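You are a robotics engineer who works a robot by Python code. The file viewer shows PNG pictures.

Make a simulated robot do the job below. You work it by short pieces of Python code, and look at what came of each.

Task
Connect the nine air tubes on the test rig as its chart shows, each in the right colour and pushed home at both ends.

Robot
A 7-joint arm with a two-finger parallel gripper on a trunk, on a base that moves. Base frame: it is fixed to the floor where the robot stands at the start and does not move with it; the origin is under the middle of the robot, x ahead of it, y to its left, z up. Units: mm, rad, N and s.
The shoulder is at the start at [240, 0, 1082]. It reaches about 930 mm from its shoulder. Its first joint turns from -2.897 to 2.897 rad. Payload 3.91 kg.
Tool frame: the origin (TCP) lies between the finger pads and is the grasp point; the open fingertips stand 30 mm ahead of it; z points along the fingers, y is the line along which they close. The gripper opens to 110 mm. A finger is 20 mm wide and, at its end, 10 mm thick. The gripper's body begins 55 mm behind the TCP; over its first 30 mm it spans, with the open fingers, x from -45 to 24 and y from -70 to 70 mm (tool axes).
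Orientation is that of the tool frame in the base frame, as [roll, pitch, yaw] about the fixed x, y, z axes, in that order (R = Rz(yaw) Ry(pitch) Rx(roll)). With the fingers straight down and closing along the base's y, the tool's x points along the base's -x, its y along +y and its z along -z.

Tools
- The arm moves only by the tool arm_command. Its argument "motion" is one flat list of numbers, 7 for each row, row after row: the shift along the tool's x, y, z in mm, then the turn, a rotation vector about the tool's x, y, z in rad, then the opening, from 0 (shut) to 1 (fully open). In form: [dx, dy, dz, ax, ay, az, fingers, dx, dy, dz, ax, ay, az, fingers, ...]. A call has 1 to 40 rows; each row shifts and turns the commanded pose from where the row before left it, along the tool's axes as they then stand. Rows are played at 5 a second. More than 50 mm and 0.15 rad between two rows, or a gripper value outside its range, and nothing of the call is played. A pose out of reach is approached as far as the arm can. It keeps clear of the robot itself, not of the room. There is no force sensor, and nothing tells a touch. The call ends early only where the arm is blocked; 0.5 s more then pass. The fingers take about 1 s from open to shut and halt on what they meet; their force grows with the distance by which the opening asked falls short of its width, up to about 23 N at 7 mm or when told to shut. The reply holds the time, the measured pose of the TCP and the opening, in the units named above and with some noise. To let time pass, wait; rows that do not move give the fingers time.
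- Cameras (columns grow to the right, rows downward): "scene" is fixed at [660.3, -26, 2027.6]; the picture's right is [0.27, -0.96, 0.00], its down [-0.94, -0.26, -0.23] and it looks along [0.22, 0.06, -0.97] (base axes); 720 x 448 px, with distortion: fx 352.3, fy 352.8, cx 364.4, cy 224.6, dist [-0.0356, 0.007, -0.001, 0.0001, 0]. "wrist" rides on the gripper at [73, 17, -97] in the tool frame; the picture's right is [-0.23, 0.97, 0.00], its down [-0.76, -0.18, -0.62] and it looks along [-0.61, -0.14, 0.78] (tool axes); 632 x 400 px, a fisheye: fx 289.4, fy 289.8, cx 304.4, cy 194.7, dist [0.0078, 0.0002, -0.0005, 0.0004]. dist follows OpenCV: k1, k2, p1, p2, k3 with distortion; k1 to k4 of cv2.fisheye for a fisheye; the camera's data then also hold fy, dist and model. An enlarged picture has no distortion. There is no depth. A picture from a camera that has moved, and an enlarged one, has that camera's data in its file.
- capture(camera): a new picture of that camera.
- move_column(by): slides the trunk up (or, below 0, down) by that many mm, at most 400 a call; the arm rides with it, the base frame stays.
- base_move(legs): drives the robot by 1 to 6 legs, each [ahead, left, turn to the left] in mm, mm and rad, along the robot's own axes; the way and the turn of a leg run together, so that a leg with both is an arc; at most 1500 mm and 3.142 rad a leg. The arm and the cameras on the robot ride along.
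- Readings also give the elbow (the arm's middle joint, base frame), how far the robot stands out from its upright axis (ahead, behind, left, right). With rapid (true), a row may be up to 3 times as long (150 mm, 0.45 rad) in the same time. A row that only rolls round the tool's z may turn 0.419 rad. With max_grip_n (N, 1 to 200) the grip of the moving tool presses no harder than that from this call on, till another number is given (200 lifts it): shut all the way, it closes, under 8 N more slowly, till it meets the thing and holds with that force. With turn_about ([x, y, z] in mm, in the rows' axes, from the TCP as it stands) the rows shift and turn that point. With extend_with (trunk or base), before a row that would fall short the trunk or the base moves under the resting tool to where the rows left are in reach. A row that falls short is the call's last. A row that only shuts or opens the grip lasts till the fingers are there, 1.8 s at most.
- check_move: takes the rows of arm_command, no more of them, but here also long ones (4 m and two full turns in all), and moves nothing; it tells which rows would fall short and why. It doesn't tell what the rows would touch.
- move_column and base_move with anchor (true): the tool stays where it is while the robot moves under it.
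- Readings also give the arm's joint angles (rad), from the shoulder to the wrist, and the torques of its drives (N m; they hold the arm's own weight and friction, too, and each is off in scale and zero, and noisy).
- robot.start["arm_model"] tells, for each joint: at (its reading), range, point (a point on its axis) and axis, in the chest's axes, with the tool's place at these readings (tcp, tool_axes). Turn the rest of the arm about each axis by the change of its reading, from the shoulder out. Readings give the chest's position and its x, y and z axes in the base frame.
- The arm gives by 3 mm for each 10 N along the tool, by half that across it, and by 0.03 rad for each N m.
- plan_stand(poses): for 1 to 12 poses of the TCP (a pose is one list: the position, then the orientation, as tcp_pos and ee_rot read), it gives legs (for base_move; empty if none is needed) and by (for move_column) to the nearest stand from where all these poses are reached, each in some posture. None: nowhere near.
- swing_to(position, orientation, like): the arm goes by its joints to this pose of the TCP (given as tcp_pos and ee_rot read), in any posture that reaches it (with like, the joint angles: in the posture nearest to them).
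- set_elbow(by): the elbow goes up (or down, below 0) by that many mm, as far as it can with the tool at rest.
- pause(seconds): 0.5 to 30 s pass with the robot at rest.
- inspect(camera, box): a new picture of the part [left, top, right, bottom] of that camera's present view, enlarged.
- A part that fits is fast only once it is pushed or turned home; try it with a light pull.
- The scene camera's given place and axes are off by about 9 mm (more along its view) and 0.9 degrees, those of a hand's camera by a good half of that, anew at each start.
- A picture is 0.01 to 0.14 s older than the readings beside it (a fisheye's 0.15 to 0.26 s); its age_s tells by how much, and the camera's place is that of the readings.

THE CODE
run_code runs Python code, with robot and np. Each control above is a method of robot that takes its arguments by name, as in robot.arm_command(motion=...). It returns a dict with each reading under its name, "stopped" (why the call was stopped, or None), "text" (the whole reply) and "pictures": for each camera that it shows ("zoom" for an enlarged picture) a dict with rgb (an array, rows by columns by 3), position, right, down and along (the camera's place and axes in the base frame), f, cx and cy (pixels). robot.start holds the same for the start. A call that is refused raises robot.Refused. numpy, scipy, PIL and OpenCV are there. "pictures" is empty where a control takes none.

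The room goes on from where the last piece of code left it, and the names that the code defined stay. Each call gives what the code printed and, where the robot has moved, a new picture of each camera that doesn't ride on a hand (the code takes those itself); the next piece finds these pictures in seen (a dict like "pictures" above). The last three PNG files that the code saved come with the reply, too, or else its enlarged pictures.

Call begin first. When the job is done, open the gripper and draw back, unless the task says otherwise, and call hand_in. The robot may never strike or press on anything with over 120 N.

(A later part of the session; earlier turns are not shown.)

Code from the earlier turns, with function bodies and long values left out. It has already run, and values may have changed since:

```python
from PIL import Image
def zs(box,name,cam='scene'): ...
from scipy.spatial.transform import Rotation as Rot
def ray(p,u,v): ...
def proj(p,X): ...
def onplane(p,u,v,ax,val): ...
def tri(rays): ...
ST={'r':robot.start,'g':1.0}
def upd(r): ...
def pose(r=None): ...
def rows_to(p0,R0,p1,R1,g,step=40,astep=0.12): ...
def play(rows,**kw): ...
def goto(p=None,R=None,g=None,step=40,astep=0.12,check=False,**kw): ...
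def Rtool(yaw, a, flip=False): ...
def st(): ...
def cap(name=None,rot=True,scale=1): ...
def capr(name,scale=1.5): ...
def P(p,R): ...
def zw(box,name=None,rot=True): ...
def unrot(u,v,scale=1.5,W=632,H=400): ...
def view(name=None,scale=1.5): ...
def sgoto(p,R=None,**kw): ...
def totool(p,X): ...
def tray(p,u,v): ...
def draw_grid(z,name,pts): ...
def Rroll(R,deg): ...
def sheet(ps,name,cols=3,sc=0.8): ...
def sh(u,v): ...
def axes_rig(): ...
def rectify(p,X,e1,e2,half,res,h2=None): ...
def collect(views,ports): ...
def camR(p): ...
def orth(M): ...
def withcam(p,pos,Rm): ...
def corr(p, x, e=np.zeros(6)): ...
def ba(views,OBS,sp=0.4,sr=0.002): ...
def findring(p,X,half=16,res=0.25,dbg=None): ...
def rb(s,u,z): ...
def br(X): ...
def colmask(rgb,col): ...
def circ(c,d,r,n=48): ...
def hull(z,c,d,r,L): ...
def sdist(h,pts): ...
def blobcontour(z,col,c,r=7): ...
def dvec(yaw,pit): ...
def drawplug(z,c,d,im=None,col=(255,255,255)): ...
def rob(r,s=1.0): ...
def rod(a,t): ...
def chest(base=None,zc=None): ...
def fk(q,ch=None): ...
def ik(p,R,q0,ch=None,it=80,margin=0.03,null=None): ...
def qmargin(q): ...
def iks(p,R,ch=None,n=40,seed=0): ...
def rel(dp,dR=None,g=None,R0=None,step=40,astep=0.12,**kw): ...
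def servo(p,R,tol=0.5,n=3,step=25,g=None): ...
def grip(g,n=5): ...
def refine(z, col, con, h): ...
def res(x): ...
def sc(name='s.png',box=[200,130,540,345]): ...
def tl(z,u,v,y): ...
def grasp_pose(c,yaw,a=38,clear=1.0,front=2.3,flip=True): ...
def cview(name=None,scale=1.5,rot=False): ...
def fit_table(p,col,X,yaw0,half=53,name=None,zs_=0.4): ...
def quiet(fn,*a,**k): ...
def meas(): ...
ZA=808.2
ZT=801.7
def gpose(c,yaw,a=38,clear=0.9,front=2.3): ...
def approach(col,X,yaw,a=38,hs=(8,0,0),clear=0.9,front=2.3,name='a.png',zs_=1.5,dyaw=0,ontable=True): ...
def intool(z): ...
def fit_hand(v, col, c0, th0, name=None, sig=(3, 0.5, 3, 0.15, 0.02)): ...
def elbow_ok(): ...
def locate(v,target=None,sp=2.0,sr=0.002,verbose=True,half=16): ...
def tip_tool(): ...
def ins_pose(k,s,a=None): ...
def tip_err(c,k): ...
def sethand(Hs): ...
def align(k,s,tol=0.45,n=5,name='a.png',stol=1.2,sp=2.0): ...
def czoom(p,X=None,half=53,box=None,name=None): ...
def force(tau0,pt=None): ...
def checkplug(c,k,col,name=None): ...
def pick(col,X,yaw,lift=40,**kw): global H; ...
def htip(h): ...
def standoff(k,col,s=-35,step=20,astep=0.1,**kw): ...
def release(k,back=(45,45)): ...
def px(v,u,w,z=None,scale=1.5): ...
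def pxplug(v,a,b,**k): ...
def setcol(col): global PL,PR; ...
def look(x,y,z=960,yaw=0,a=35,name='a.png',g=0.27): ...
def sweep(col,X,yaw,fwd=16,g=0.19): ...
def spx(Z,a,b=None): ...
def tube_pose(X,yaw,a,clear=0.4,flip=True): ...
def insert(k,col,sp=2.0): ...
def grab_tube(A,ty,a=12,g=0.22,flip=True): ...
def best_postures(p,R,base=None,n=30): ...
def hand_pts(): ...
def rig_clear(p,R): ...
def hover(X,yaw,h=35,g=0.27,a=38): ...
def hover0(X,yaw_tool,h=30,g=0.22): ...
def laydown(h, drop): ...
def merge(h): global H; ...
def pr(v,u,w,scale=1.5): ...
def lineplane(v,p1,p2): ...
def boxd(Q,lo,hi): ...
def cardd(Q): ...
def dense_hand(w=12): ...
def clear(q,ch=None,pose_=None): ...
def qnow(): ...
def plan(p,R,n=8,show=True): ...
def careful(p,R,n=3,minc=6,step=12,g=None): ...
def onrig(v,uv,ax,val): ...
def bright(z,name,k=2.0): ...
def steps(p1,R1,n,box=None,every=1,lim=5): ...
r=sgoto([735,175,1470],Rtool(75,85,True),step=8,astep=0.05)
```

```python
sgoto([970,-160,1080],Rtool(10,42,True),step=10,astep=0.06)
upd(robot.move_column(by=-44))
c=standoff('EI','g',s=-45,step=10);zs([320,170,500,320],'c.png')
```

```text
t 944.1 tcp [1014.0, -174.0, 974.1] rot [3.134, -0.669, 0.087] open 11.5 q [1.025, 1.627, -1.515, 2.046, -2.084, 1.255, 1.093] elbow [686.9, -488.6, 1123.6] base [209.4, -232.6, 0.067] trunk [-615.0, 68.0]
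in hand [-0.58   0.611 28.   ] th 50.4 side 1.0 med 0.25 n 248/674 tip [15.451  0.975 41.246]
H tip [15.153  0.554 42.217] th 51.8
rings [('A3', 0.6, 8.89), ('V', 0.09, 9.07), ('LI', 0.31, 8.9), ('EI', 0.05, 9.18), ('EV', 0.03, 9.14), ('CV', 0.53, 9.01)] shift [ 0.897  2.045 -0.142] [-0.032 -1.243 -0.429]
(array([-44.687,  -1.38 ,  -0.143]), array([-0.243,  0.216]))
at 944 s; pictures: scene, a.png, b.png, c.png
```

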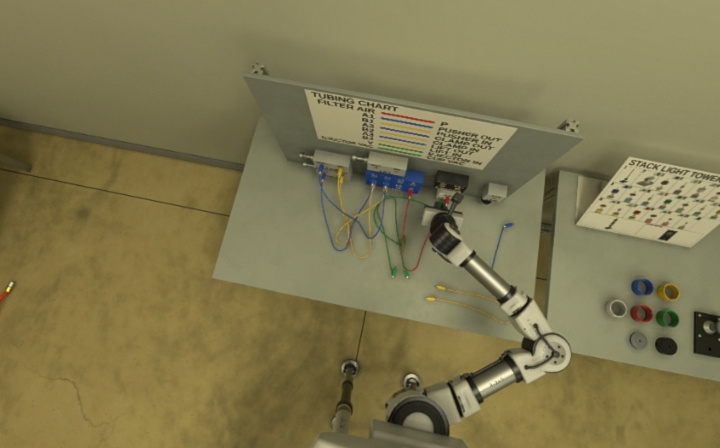

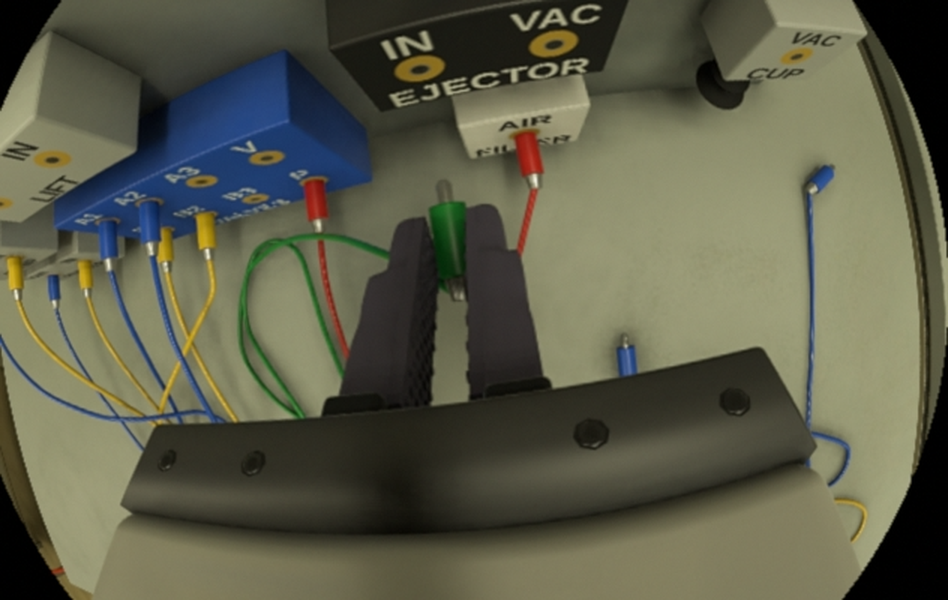

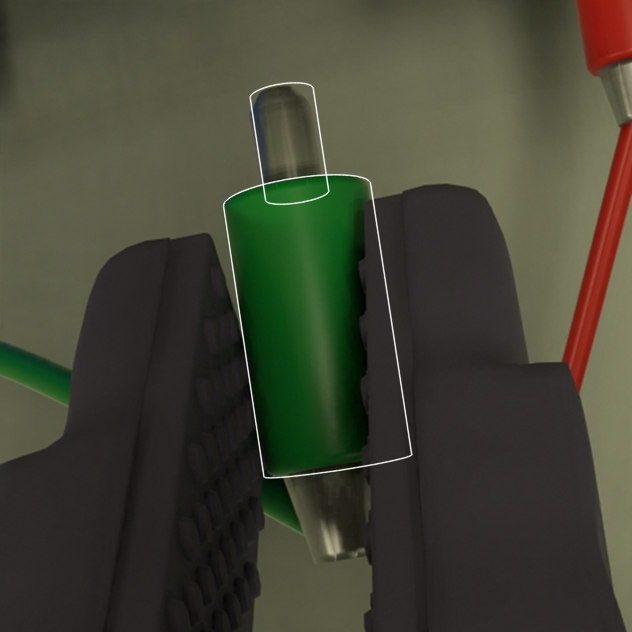

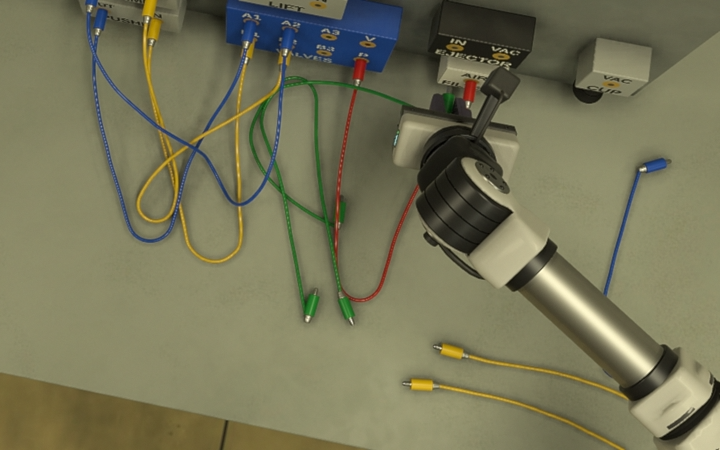

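```python
RING=9.14
if insert('EI','g'):
    v=release('EI')
    sgoto([880,-120,1050],Rtool(5,30,True))
    v=look(800,-70,930,5,35,name='c.png',g=0.6)
```

```text
tip [-44.737  -1.374  -0.071] ang [-0.249  0.23 ]
tip [-14.657  -0.047   0.689] ang [-0.185  0.318]
tip [-14.655  -0.046   0.682] ang [-0.183  0.324]
tip [-4.36  -0.631 -0.435] ang [-0.208  0.202]
tip [-4.578  0.401  0.7  ] ang [-0.26   0.168]
tip [-3.371 -0.453 -0.405] ang [-0.234  0.204]
tip [-4.616  0.375  0.607] ang [-0.251  0.186]
tip [-3.946 -0.157  0.147] ang [-0.255  0.179]
cmd 5.5 tip [ 3.302 -0.037 -0.318] (joints [ 3.574 -0.683 -0.125] ) F [7.038 0.365 0.332]
cmd 11.0 tip [ 8.402 -0.102 -0.497] (joints [ 8.771 -0.558 -0.228] ) F [9.481 1.119 0.795]
cmd 15.5 tip [ 9.055 -0.144 -1.039] (joints [10.406 -1.338  0.37 ] ) F [15.834  0.879  1.019]
cmd 5.7 tip [ 8.837 -0.016  0.143] (joints [ 8.756  0.428 -0.341] ) F [-7.501 -1.569  0.059]
HELD
opening 25.1
NOT MOVED: would fall short: row 4 (row 4: joint 4 at its end (1 is at the shoulder); short by 16.0 mm and 0.017 rad; the last pose is in reach with the trunk moved by -100.0 mm; with extend_with the robot looks for a place from which the rows are in reach)
t 963.5 tcp [879.3, -117.6, 1048.6] rot [-3.139, -0.524, 0.085] open 25.1 q [0.998, 1.777, -1.267, 2.299, -1.721, 1.52, 1.319] elbow [690.1, -475.4, 1184.6] base [209.4, -232.6, 0.067] trunk [-615.0, 68.0]
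at 963 s; pictures: scene, a.png, b.png, c.png
```

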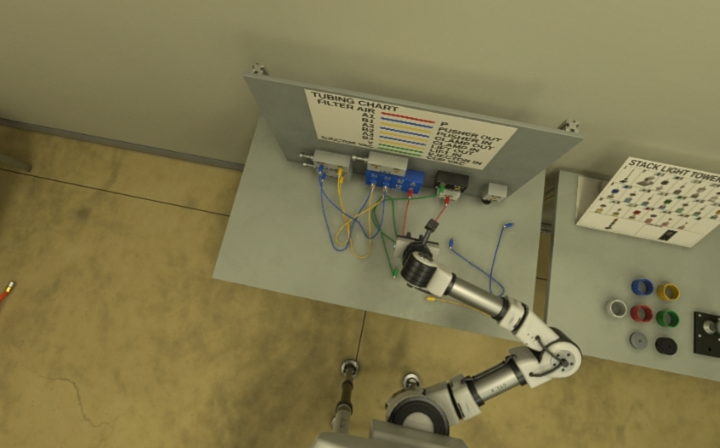

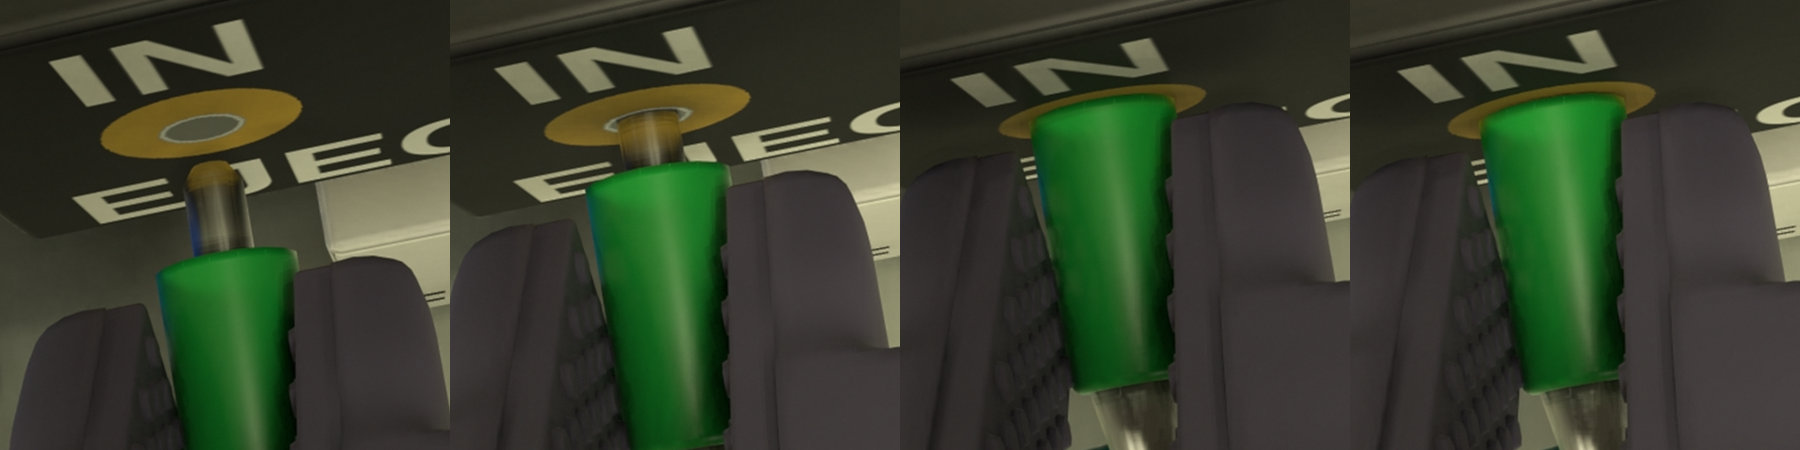

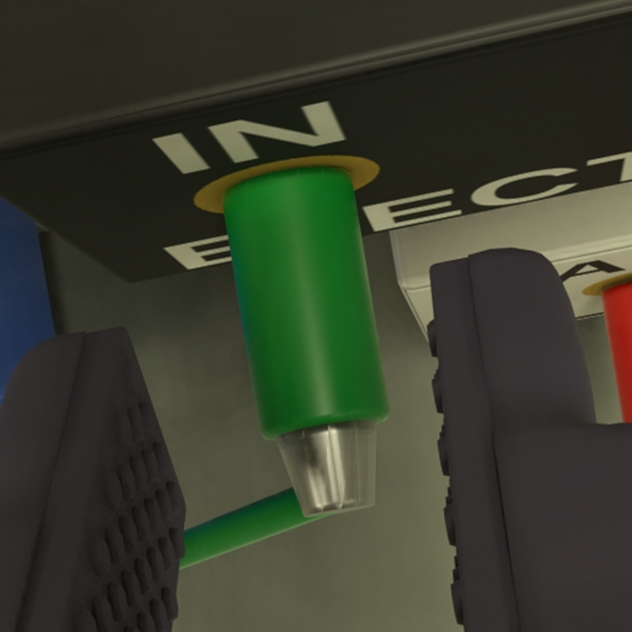

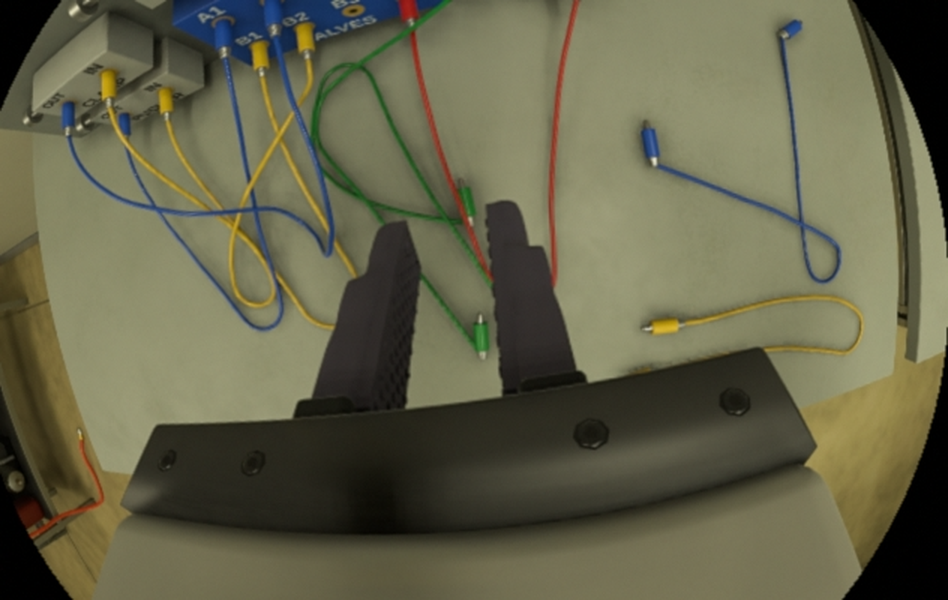

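```python
st()
upd(robot.base_move(legs=[[-90,0,0]]));upd(robot.pause(seconds=2));st()
S=sc('s.png')
v=look(800,-70,930,5,35,'a.png')
```

```text
t 963.5 tcp [879.3, -117.6, 1048.6] rot [-3.139, -0.524, 0.085] open 25.1 q [0.998, 1.777, -1.267, 2.299, -1.721, 1.52, 1.319] elbow [690.1, -475.4, 1184.6] base [209.4, -232.6, 0.067] trunk [-615.0, 68.0]
t 966.9 tcp [789.9, -122.2, 1048.5] rot [-3.139, -0.524, 0.086] open 25.1 q [0.998, 1.777, -1.267, 2.299, -1.721, 1.52, 1.319] elbow [598.0, -482.5, 1185.0] base [127.1, -237.0, 0.07] trunk [-616.0, 67.0]
t 968.6 tcp [801.0, -69.5, 931.2] rot [3.136, -0.608, 0.086] open 29.6 q [0.82, 1.672, -1.62, 2.33, -2.142, 1.442, 1.56] elbow [649.1, -437.3, 1135.7] base [127.1, -237.0, 0.07] trunk [-616.0, 67.0]
at 969 s; pictures: scene, s.png, a.png
```

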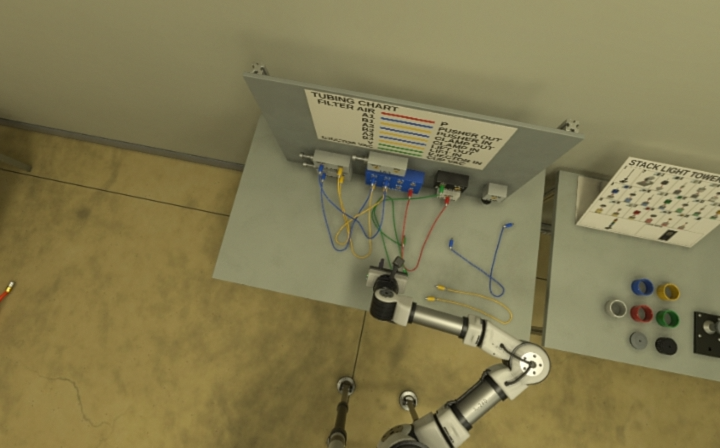

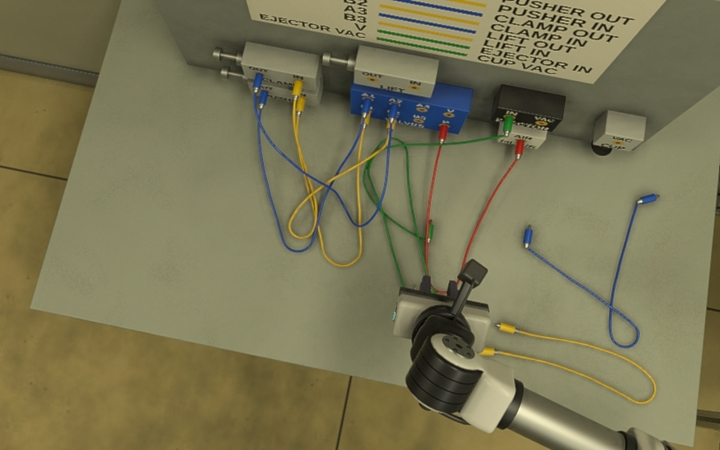

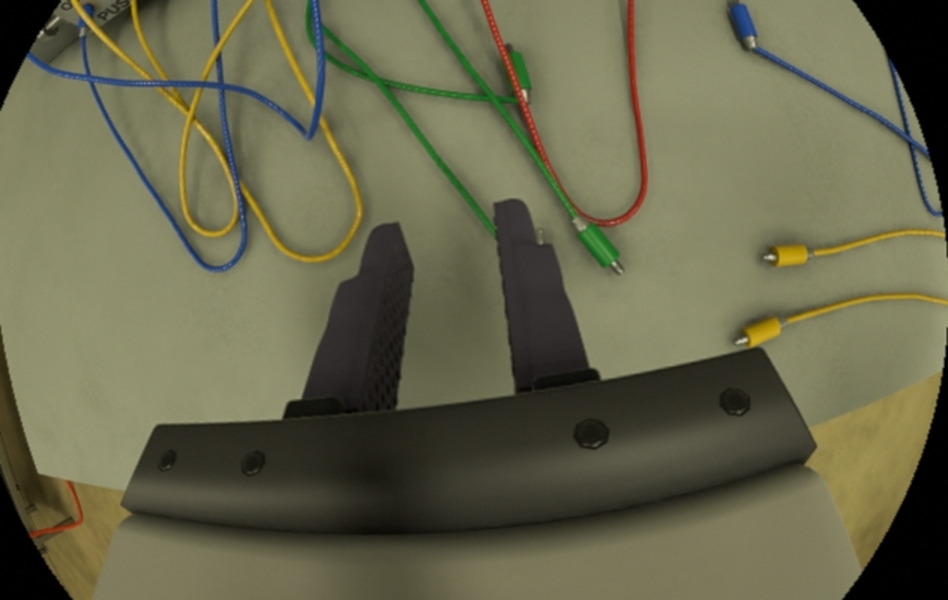

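```python
v=look(745,-85,920,5,35,'a.png')
z=czoom(v,np.array([800,-80,ZA]),half=90,name='b.png')
```

```text
t 969.9 tcp [744.5, -85.2, 919.1] rot [-3.136, -0.615, 0.09] open 29.6 q [0.885, 1.656, -1.646, 2.512, -2.197, 1.491, 1.663] elbow [635.2, -454.8, 1131.2] base [127.1, -237.0, 0.07] trunk [-616.0, 67.0]
at 970 s; pictures: scene, a.png, b.png
```

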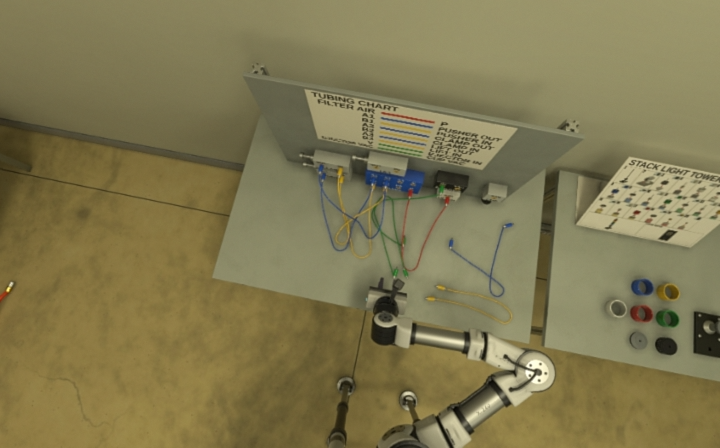

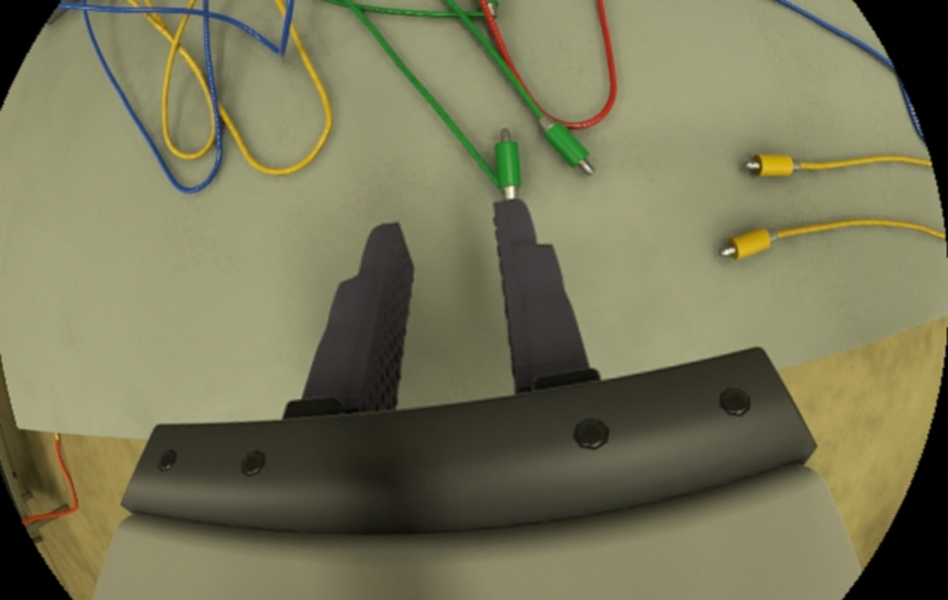

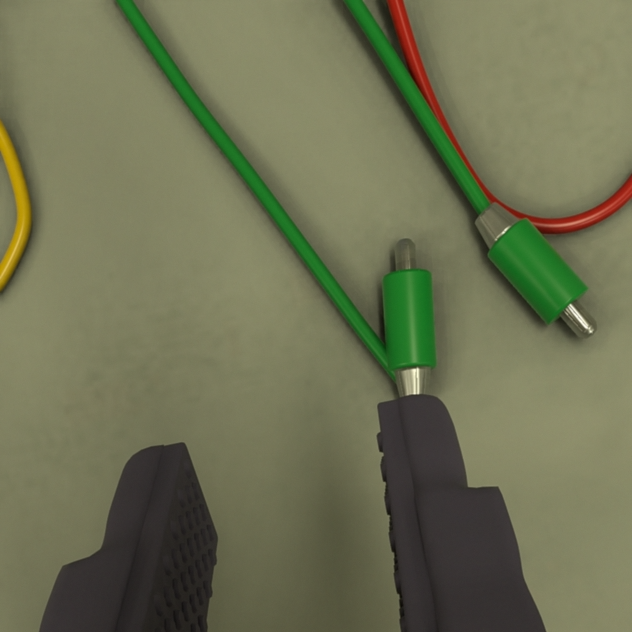

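```python
pts=[onplane(z,u,w,2,ZT+2.2) for u,w in [(392,375),(300,255),(200,115),(123,0)]]
print(np.round(pts,1))
print(onplane(z,409,318,2,ZA),onplane(z,403,240,2,ZA),onplane(z,537,272,2,ZA),onplane(z,590,330,2,ZA))
```

```text
[[ 792.7 -100.2  803.9]
 [ 826.7  -78.4  803.9]
 [ 866.5  -54.8  803.9]
 [ 899.3  -36.6  803.9]]
[ 805.982 -105.788  808.2  ] [ 825.778 -105.777  808.2  ] [ 813.618 -138.549  808.2  ] [ 797.767 -150.494  808.2  ]
at 970 s; pictures: none, as the robot has not moved
```

```python
A=np.array([837,-72.3,ZT+2.2]);ty=211
tp,tR=tube_pose(A,ty,20,clear=0.7)
print(tp,rig_clear(tp,tR))
best_postures(tp,tR)
sgoto([800,-80,1000],Rtool(5,20,True),g=0.22)
sgoto([820,-70,1000],Rtool(105,15,True))
sgoto([835,-70,960],Rtool(211,20,True));st();elbow_ok()
sgoto(tp+[0,0,60],tR);upd(robot.pause(seconds=0.5));st()
v=cview('a.png');z=czoom(v,A,half=75,name='b.png')
```

```text
[838.907 -71.854 834.011] 128.3
None neg (array([ 0.456,  1.696, -1.898,  1.521, -1.243,  1.555, -2.624]), np.float64(0.38)) pos None
t 978.2 tcp [836.1, -70.4, 960.9] rot [-3.14, -0.351, -2.602] open 24.9 q [0.504, 1.73, -1.646, 1.545, -1.222, 1.799, -2.567] elbow [699.9, -339.6, 1173.1] base [127.1, -237.0, 0.07] trunk [-616.0, 67.0]
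t 980.2 tcp [839.7, -73.0, 893.0] rot [-3.14, -0.345, -2.6] open 24.9 q [0.499, 1.641, -1.724, 1.538, -1.316, 1.716, -2.59] elbow [703.5, -340.7, 1138.4] base [127.1, -237.0, 0.07] trunk [-633.0, 49.0]
at 980 s; pictures: scene, a.png, b.png
```

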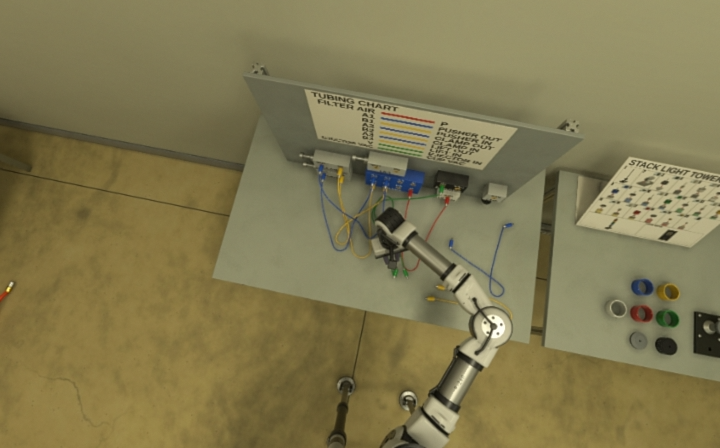

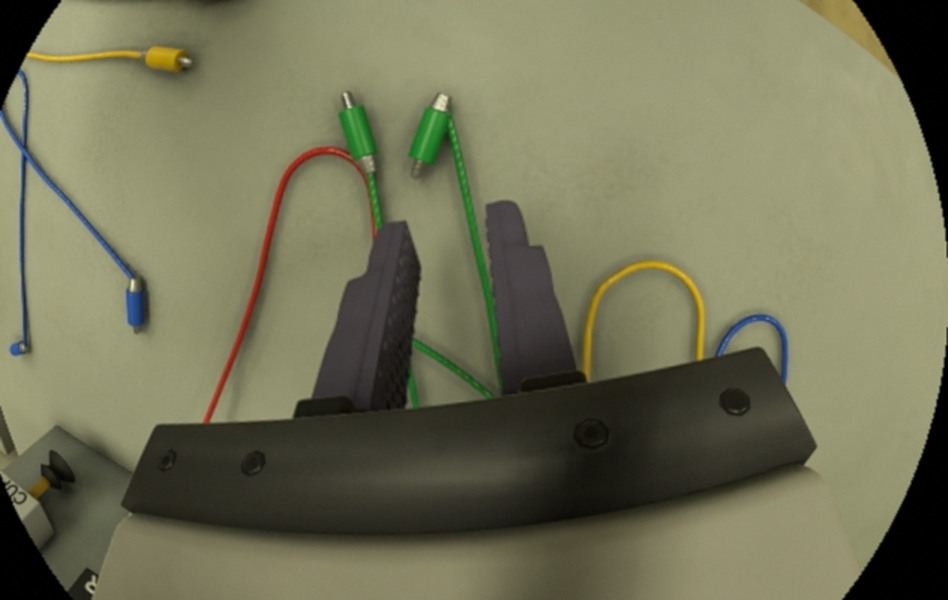

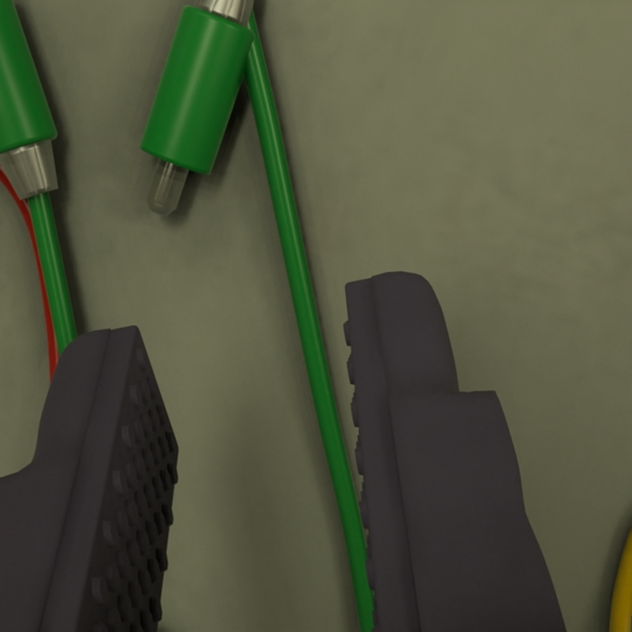

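```python
P1=onplane(z,278,180,2,ZT+2.2);P2=onplane(z,316,370,2,ZT+2.2);P3=onplane(z,350,520,2,ZT+2.2);print(P1,P2,P3)
d_=(P3-P1)/np.linalg.norm(P3-P1);A2=P2+d_*((A-P2)@d_);print(A2,np.degrees(np.arctan2(d_[1],d_[0])))
r=grab_tube(A2,211,a=20);print(r['opening'])
rel([0,0,70],step=8);upd(robot.pause(seconds=1.5));st()
v=cview('b.png');S=sc('c.png')
```

```text
[813.294 -87.247 803.9  ] [842.593 -69.445 803.9  ] [867.745 -53.279 803.9  ]
[837.285 -72.756 803.9  ] 31.9575913899498
opening 2.9
2.9
t 988.6 tcp [838.1, -70.4, 902.8] rot [-3.141, -0.349, -2.598] open 3.0 q [0.497, 1.651, -1.71, 1.541, -1.302, 1.73, -2.583] elbow [706.5, -338.8, 1142.8] base [127.1, -237.0, 0.07] trunk [-633.0, 49.0]
at 989 s; pictures: scene, a.png, b.png, c.png
```

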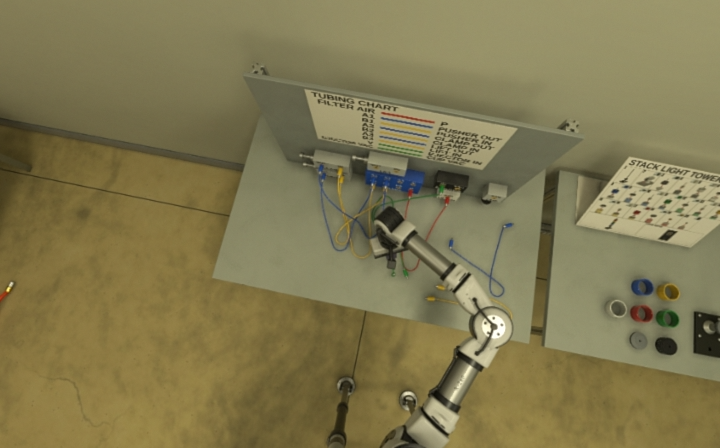

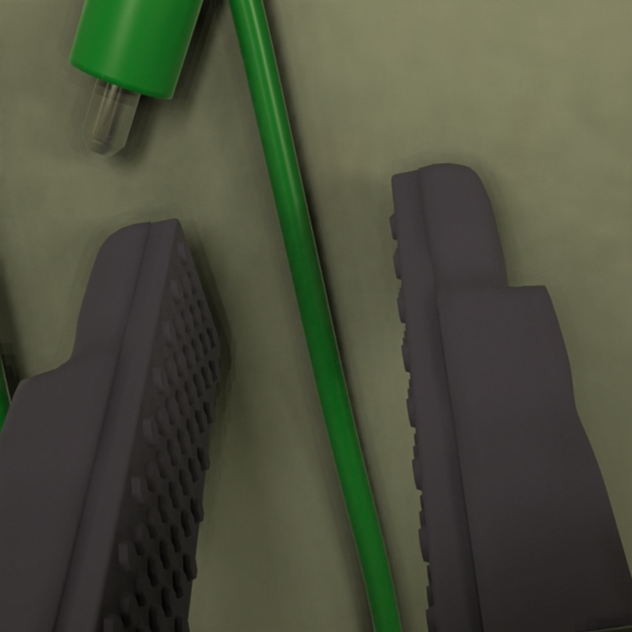

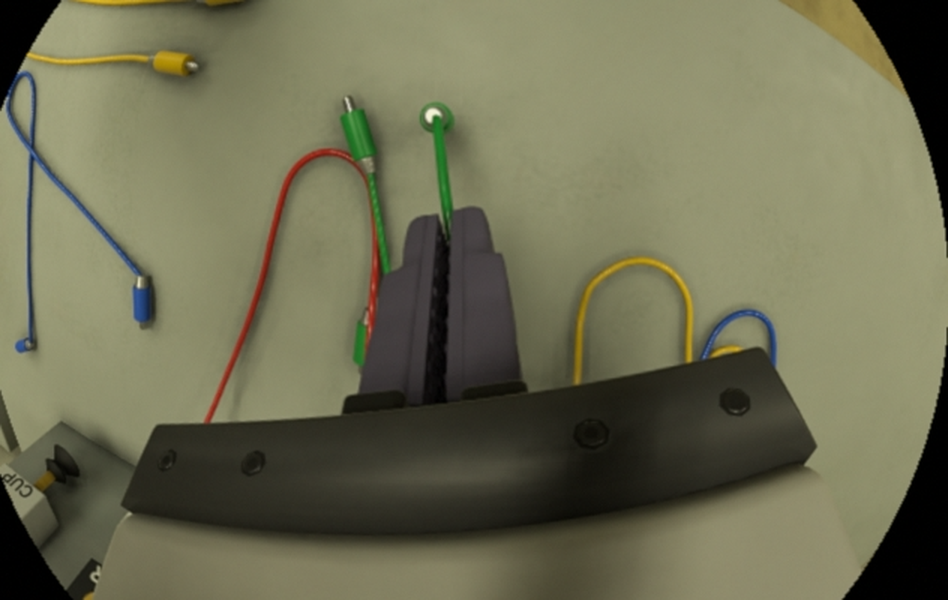

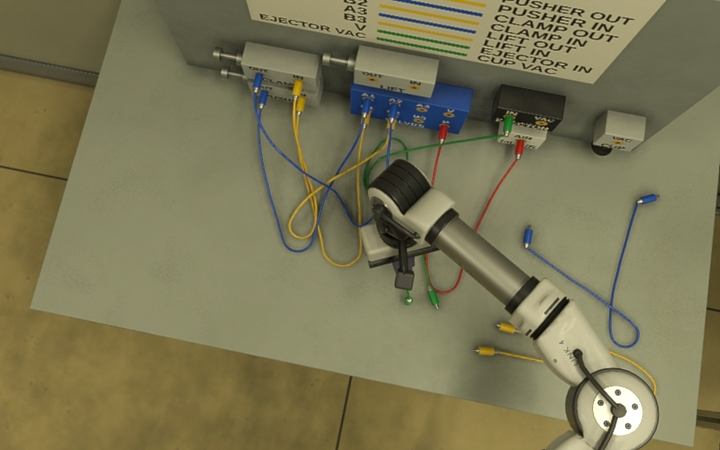

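```python
print(px(v,800,0,z=ZT),px(v,893,88,z=ZT))
ty=195;h=dvec(np.radians(ty),0)
tp,tR=tube_pose(np.array([822,-55,0])+h*50,ty,20,clear=0.7)
sgoto(tp+[0,0,70],tR,step=10,astep=0.06);upd(robot.pause(seconds=1.5));st()
cview('a.png')
laydown(h,70);cview('b.png')
grip(0.22,3);rel([0,0,30],step=10);upd(robot.pause(seconds=1));v=cview('c.png')
```

```text
[638.651  59.469 801.7  ] [642.106 152.705 801.7  ]
t 991.9 tcp [776.8, -68.8, 904.0] rot [3.14, -0.349, -2.874] open 3.0 q [0.611, 1.649, -1.689, 1.775, -1.232, 1.642, -2.192] elbow [691.8, -371.3, 1141.2] base [127.1, -237.0, 0.07] trunk [-633.0, 49.0]
opening 23.9
at 1003 s; pictures: scene, a.png, b.png, c.png
```

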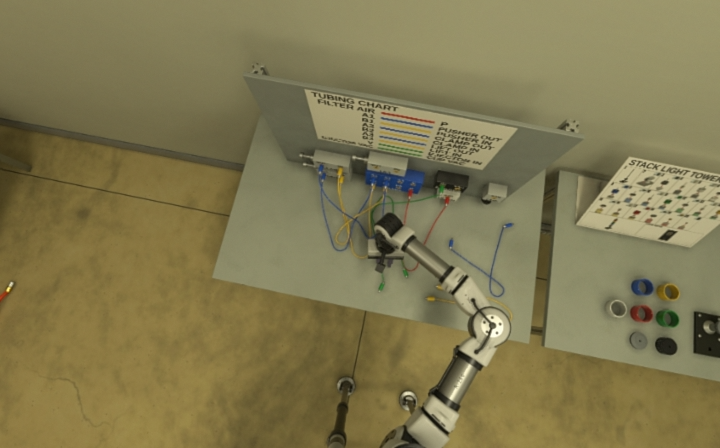

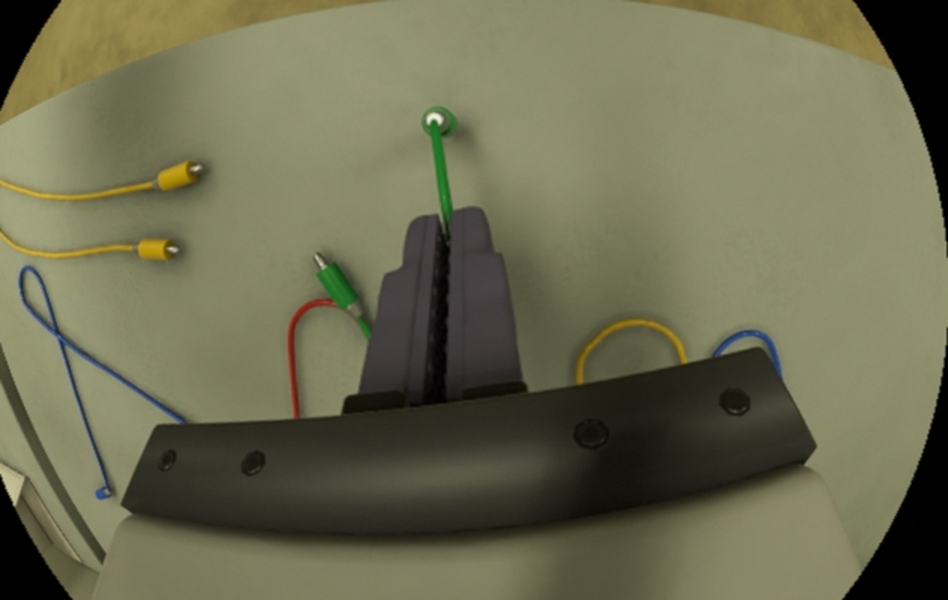

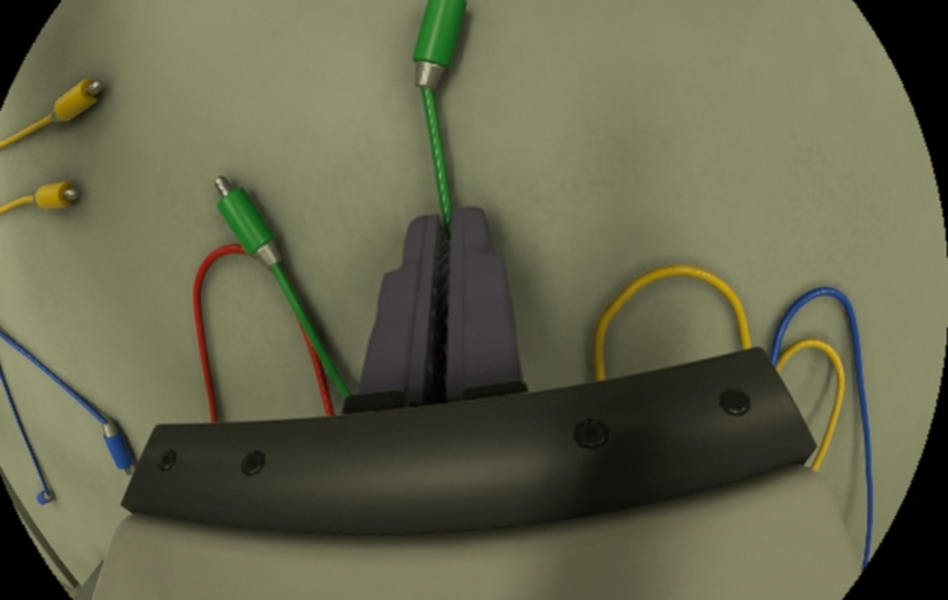

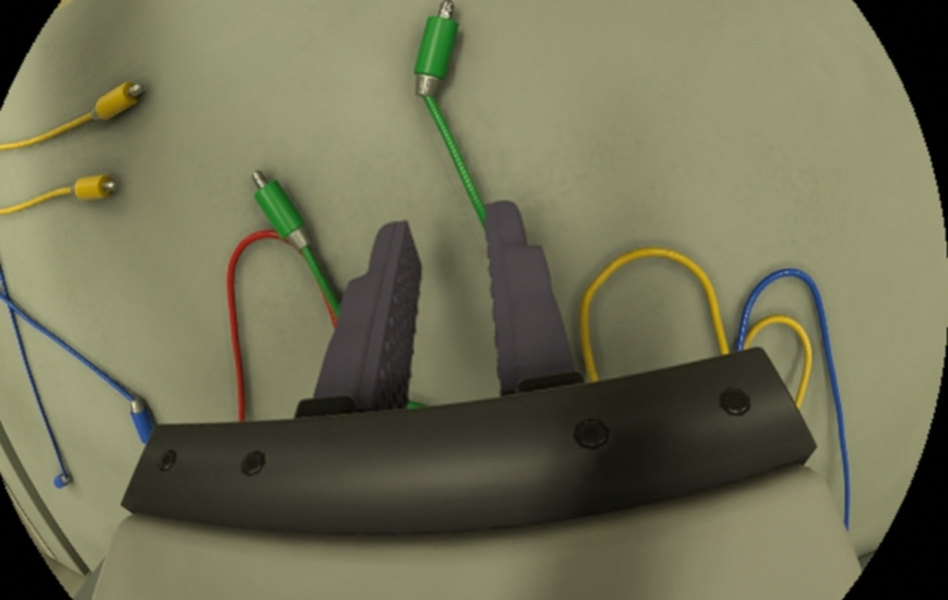

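```python
setcol('g');RING=9.07
X,yaw=pxplug(v,(437,48),(447,4));print(X,yaw)
gp,gR=grasp_pose(X,yaw);best_postures(gp,gR)
rel([0,0,15],step=10)
hover(X,yaw,h=35)
h_=pick('g',X,yaw,lift=60,hs=(15,0,0))
```

```text
[743.923 -71.386 808.2  ] 171.22726116548856
None neg (array([ 0.643,  1.455, -1.774,  1.61 , -1.082,  1.628, -1.974]), np.float64(0.38)) pos None
rig clearance 147.5
t 1006.1 tcp [760.0, -71.5, 866.4] rot [-3.141, -0.664, 2.99] open 29.8 q [0.644, 1.504, -1.738, 1.634, -1.026, 1.651, -1.946] elbow [683.8, -384.8, 1088.8] base [127.1, -237.0, 0.07] trunk [-633.0, 49.0]
plug [745.104 -71.48  808.143] yaw 169.2 pitch -0.7 med 0.22 n 625/657
plug [745.142 -71.016 808.572] yaw 169.1 pitch -0.3 med 0.18 n 626/733
plug [745.423 -70.349 808.972] yaw 169.2 pitch -0.2 med 0.17 n 764/815
left [-0.213  0.114  0.085] ang 0.003
pre [-1.341  0.611 29.521] th 51.9 tip [15.02   0.591 42.362]
opening 11.6
in hand [-1.81   0.266 30.27 ] th 51.4 side -0.1 med 0.13 n 215/386 tip [14.45   0.246 43.24 ]
H tip [14.83   0.451 42.655] th 51.7
at 1012 s; pictures: scene, a.png, b.png
```

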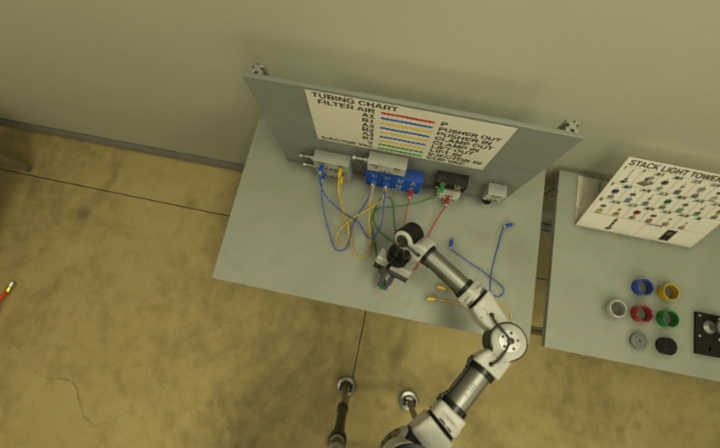

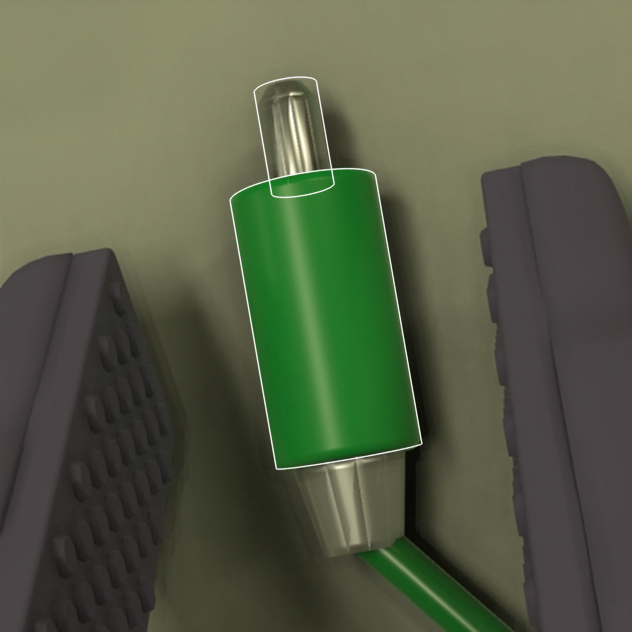

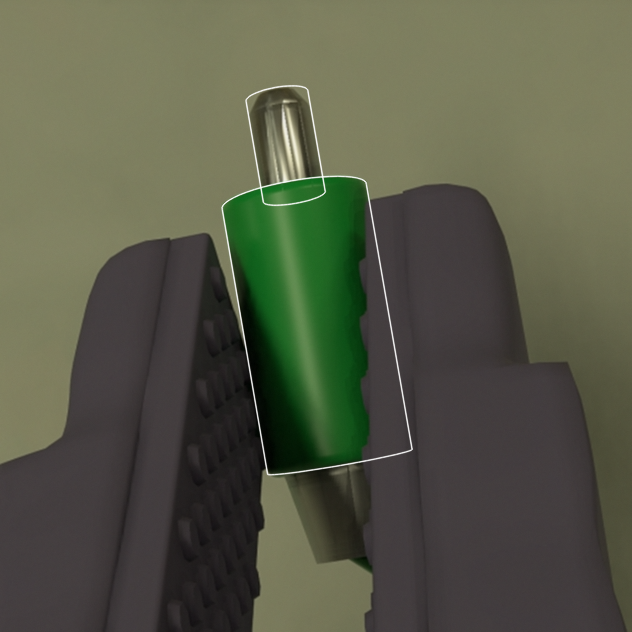

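```python
sgoto([730,-70,1090],Rtool(150,38,True),step=15,astep=0.08);upd(robot.pause(seconds=1));st()
Z=zs([300,150,500,320],'a.png')
sgoto([740,-70,1090],Rtool(80,38,True),step=15,astep=0.08);upd(robot.pause(seconds=1));st()
Z=zs([300,150,500,320],'b.png');cview('c.png')
```

```text
t 1016.3 tcp [729.1, -69.3, 1090.4] rot [-3.14, -0.658, 2.623] open 11.7 q [0.815, 1.801, -1.379, 1.796, -0.641, 1.653, -1.461] elbow [644.3, -431.8, 1195.8] base [127.1, -237.0, 0.07] trunk [-625.0, 57.0]
t 1021.0 tcp [739.5, -70.5, 1090.5] rot [-3.134, -0.663, 1.388] open 11.9 q [1.196, 1.906, -1.302, 2.224, -0.949, 0.932, -0.314] elbow [537.2, -509.3, 1239.2] base [127.1, -237.0, 0.07] trunk [-625.0, 57.0]
at 1021 s; pictures: scene, a.png, b.png, c.png
```

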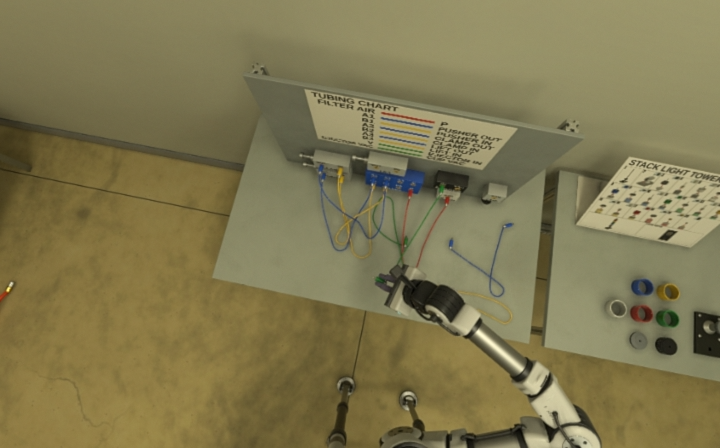

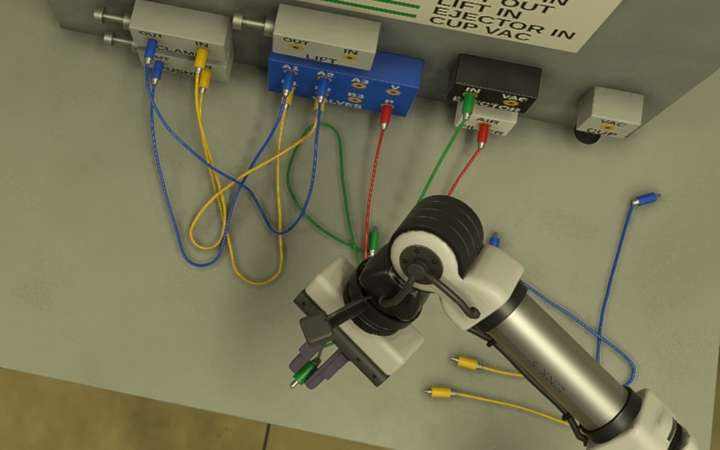

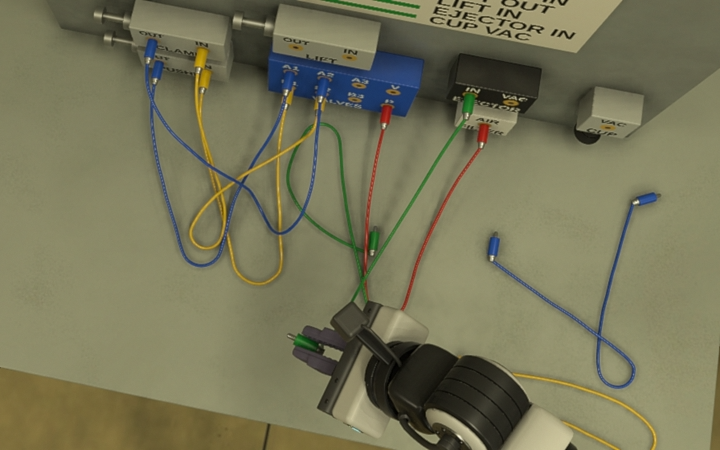

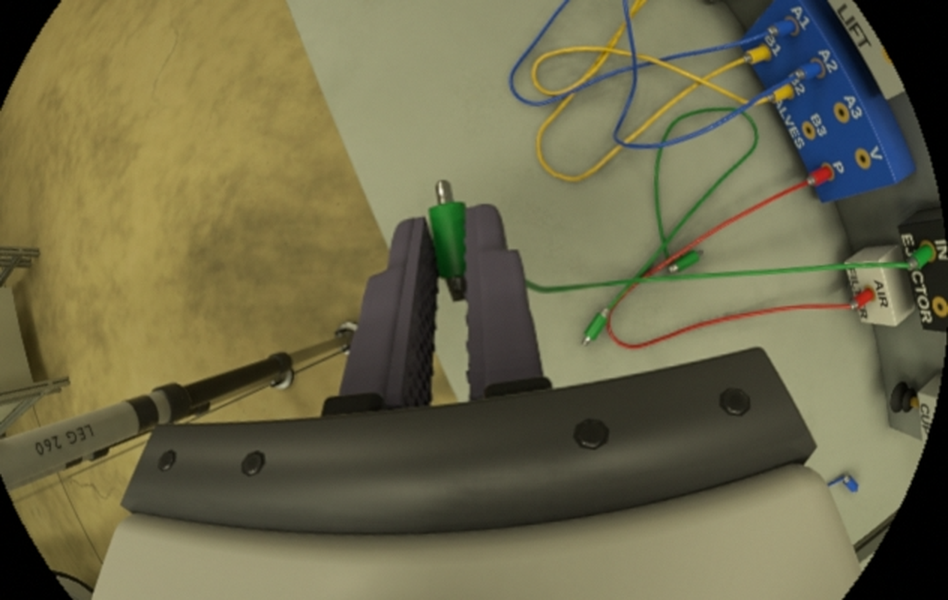

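```python
sgoto([800,-60,1040],Rtool(40,38,True),step=15,astep=0.08)
sgoto([830,-60,980],Rtool(5,38,True),step=15,astep=0.08);upd(robot.pause(seconds=1));st();elbow_ok()
Z=zs([300,150,500,320],'a.png')
upd(robot.base_move(legs=[[90,0,0]]));upd(robot.pause(seconds=2));st()
Z=zs([300,150,500,320],'b.png');cview('c.png')
print(goto(*ins_pose('V',-45),check=True),goto(*ins_pose('V',20),check=True))
```

```text
t 1026.3 tcp [829.7, -58.6, 981.7] rot [3.135, -0.663, 0.09] open 11.6 q [0.787, 1.861, -1.59, 2.25, -2.033, 1.33, 1.573] elbow [645.2, -421.3, 1203.5] base [127.1, -237.0, 0.07] trunk [-618.0, 65.0]
t 1029.7 tcp [920.2, -53.0, 980.5] rot [3.135, -0.663, 0.09] open 11.6 q [0.787, 1.861, -1.59, 2.25, -2.033, 1.33, 1.573] elbow [738.0, -413.4, 1203.7] base [213.9, -231.6, 0.066] trunk [-617.0, 66.0]
every row is in reach every row is in reach
at 1030 s; pictures: scene, a.png, b.png, c.png
```

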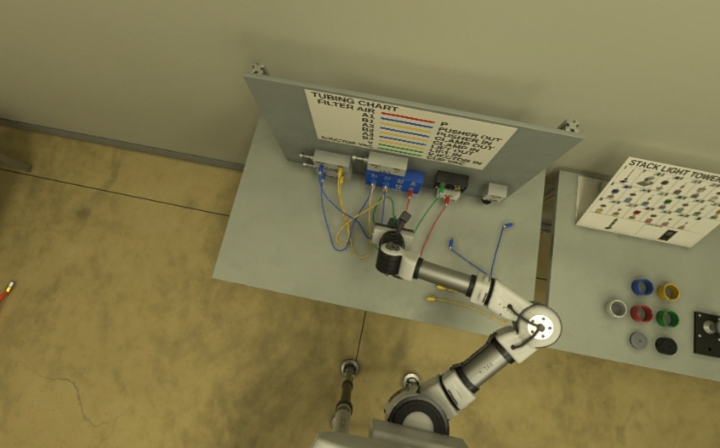

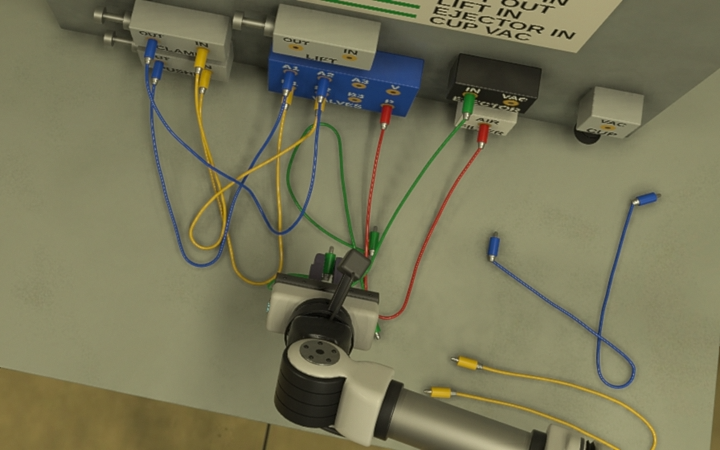

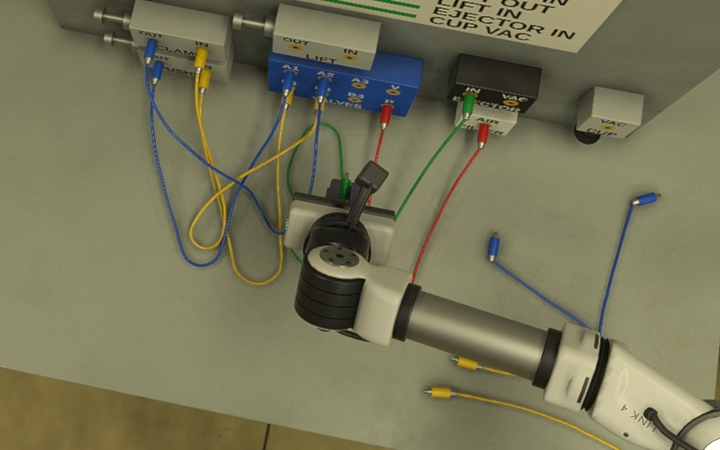

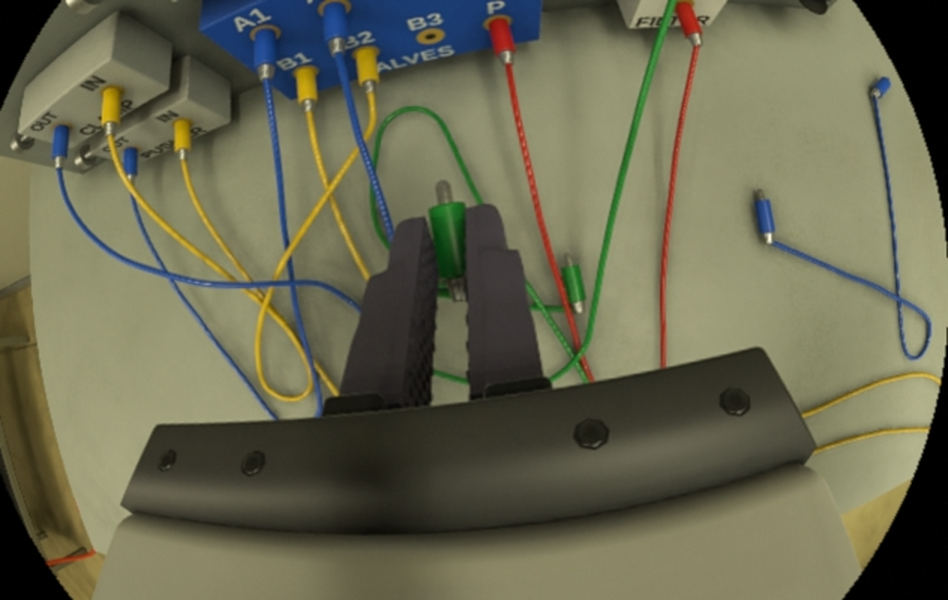

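```python
sgoto([940,-110,975],Rtool(5,38,True),step=15)
c=standoff('V','g',s=-45)
Z=zs([300,150,500,320],'c.png')
```

```text
t 1033.8 tcp [1005.7, -84.2, 934.1] rot [-3.136, -0.668, 0.079] open 11.6 q [0.799, 1.758, -1.709, 2.028, -2.135, 1.171, 1.4] elbow [740.3, -422.2, 1165.0] base [213.9, -231.6, 0.066] trunk [-617.0, 66.0]
in hand [-1.675  0.367 29.741] th 51.6 side -0.0 med 0.27 n 356/676 tip [14.629  0.352 42.654]
H tip [14.78   0.427 42.655] th 51.7
rings [('A3', 0.02, 9.07), ('V', 0.02, 9.05), ('B3', 0.03, 9.09)] shift [ 1.253 -0.203  0.206] [ 1.74  -1.808 -0.336]
(array([-44.756,   0.506,   0.516]), array([-0.033,  0.043]))
at 1034 s; pictures: scene, a.png, b.png, c.png
```

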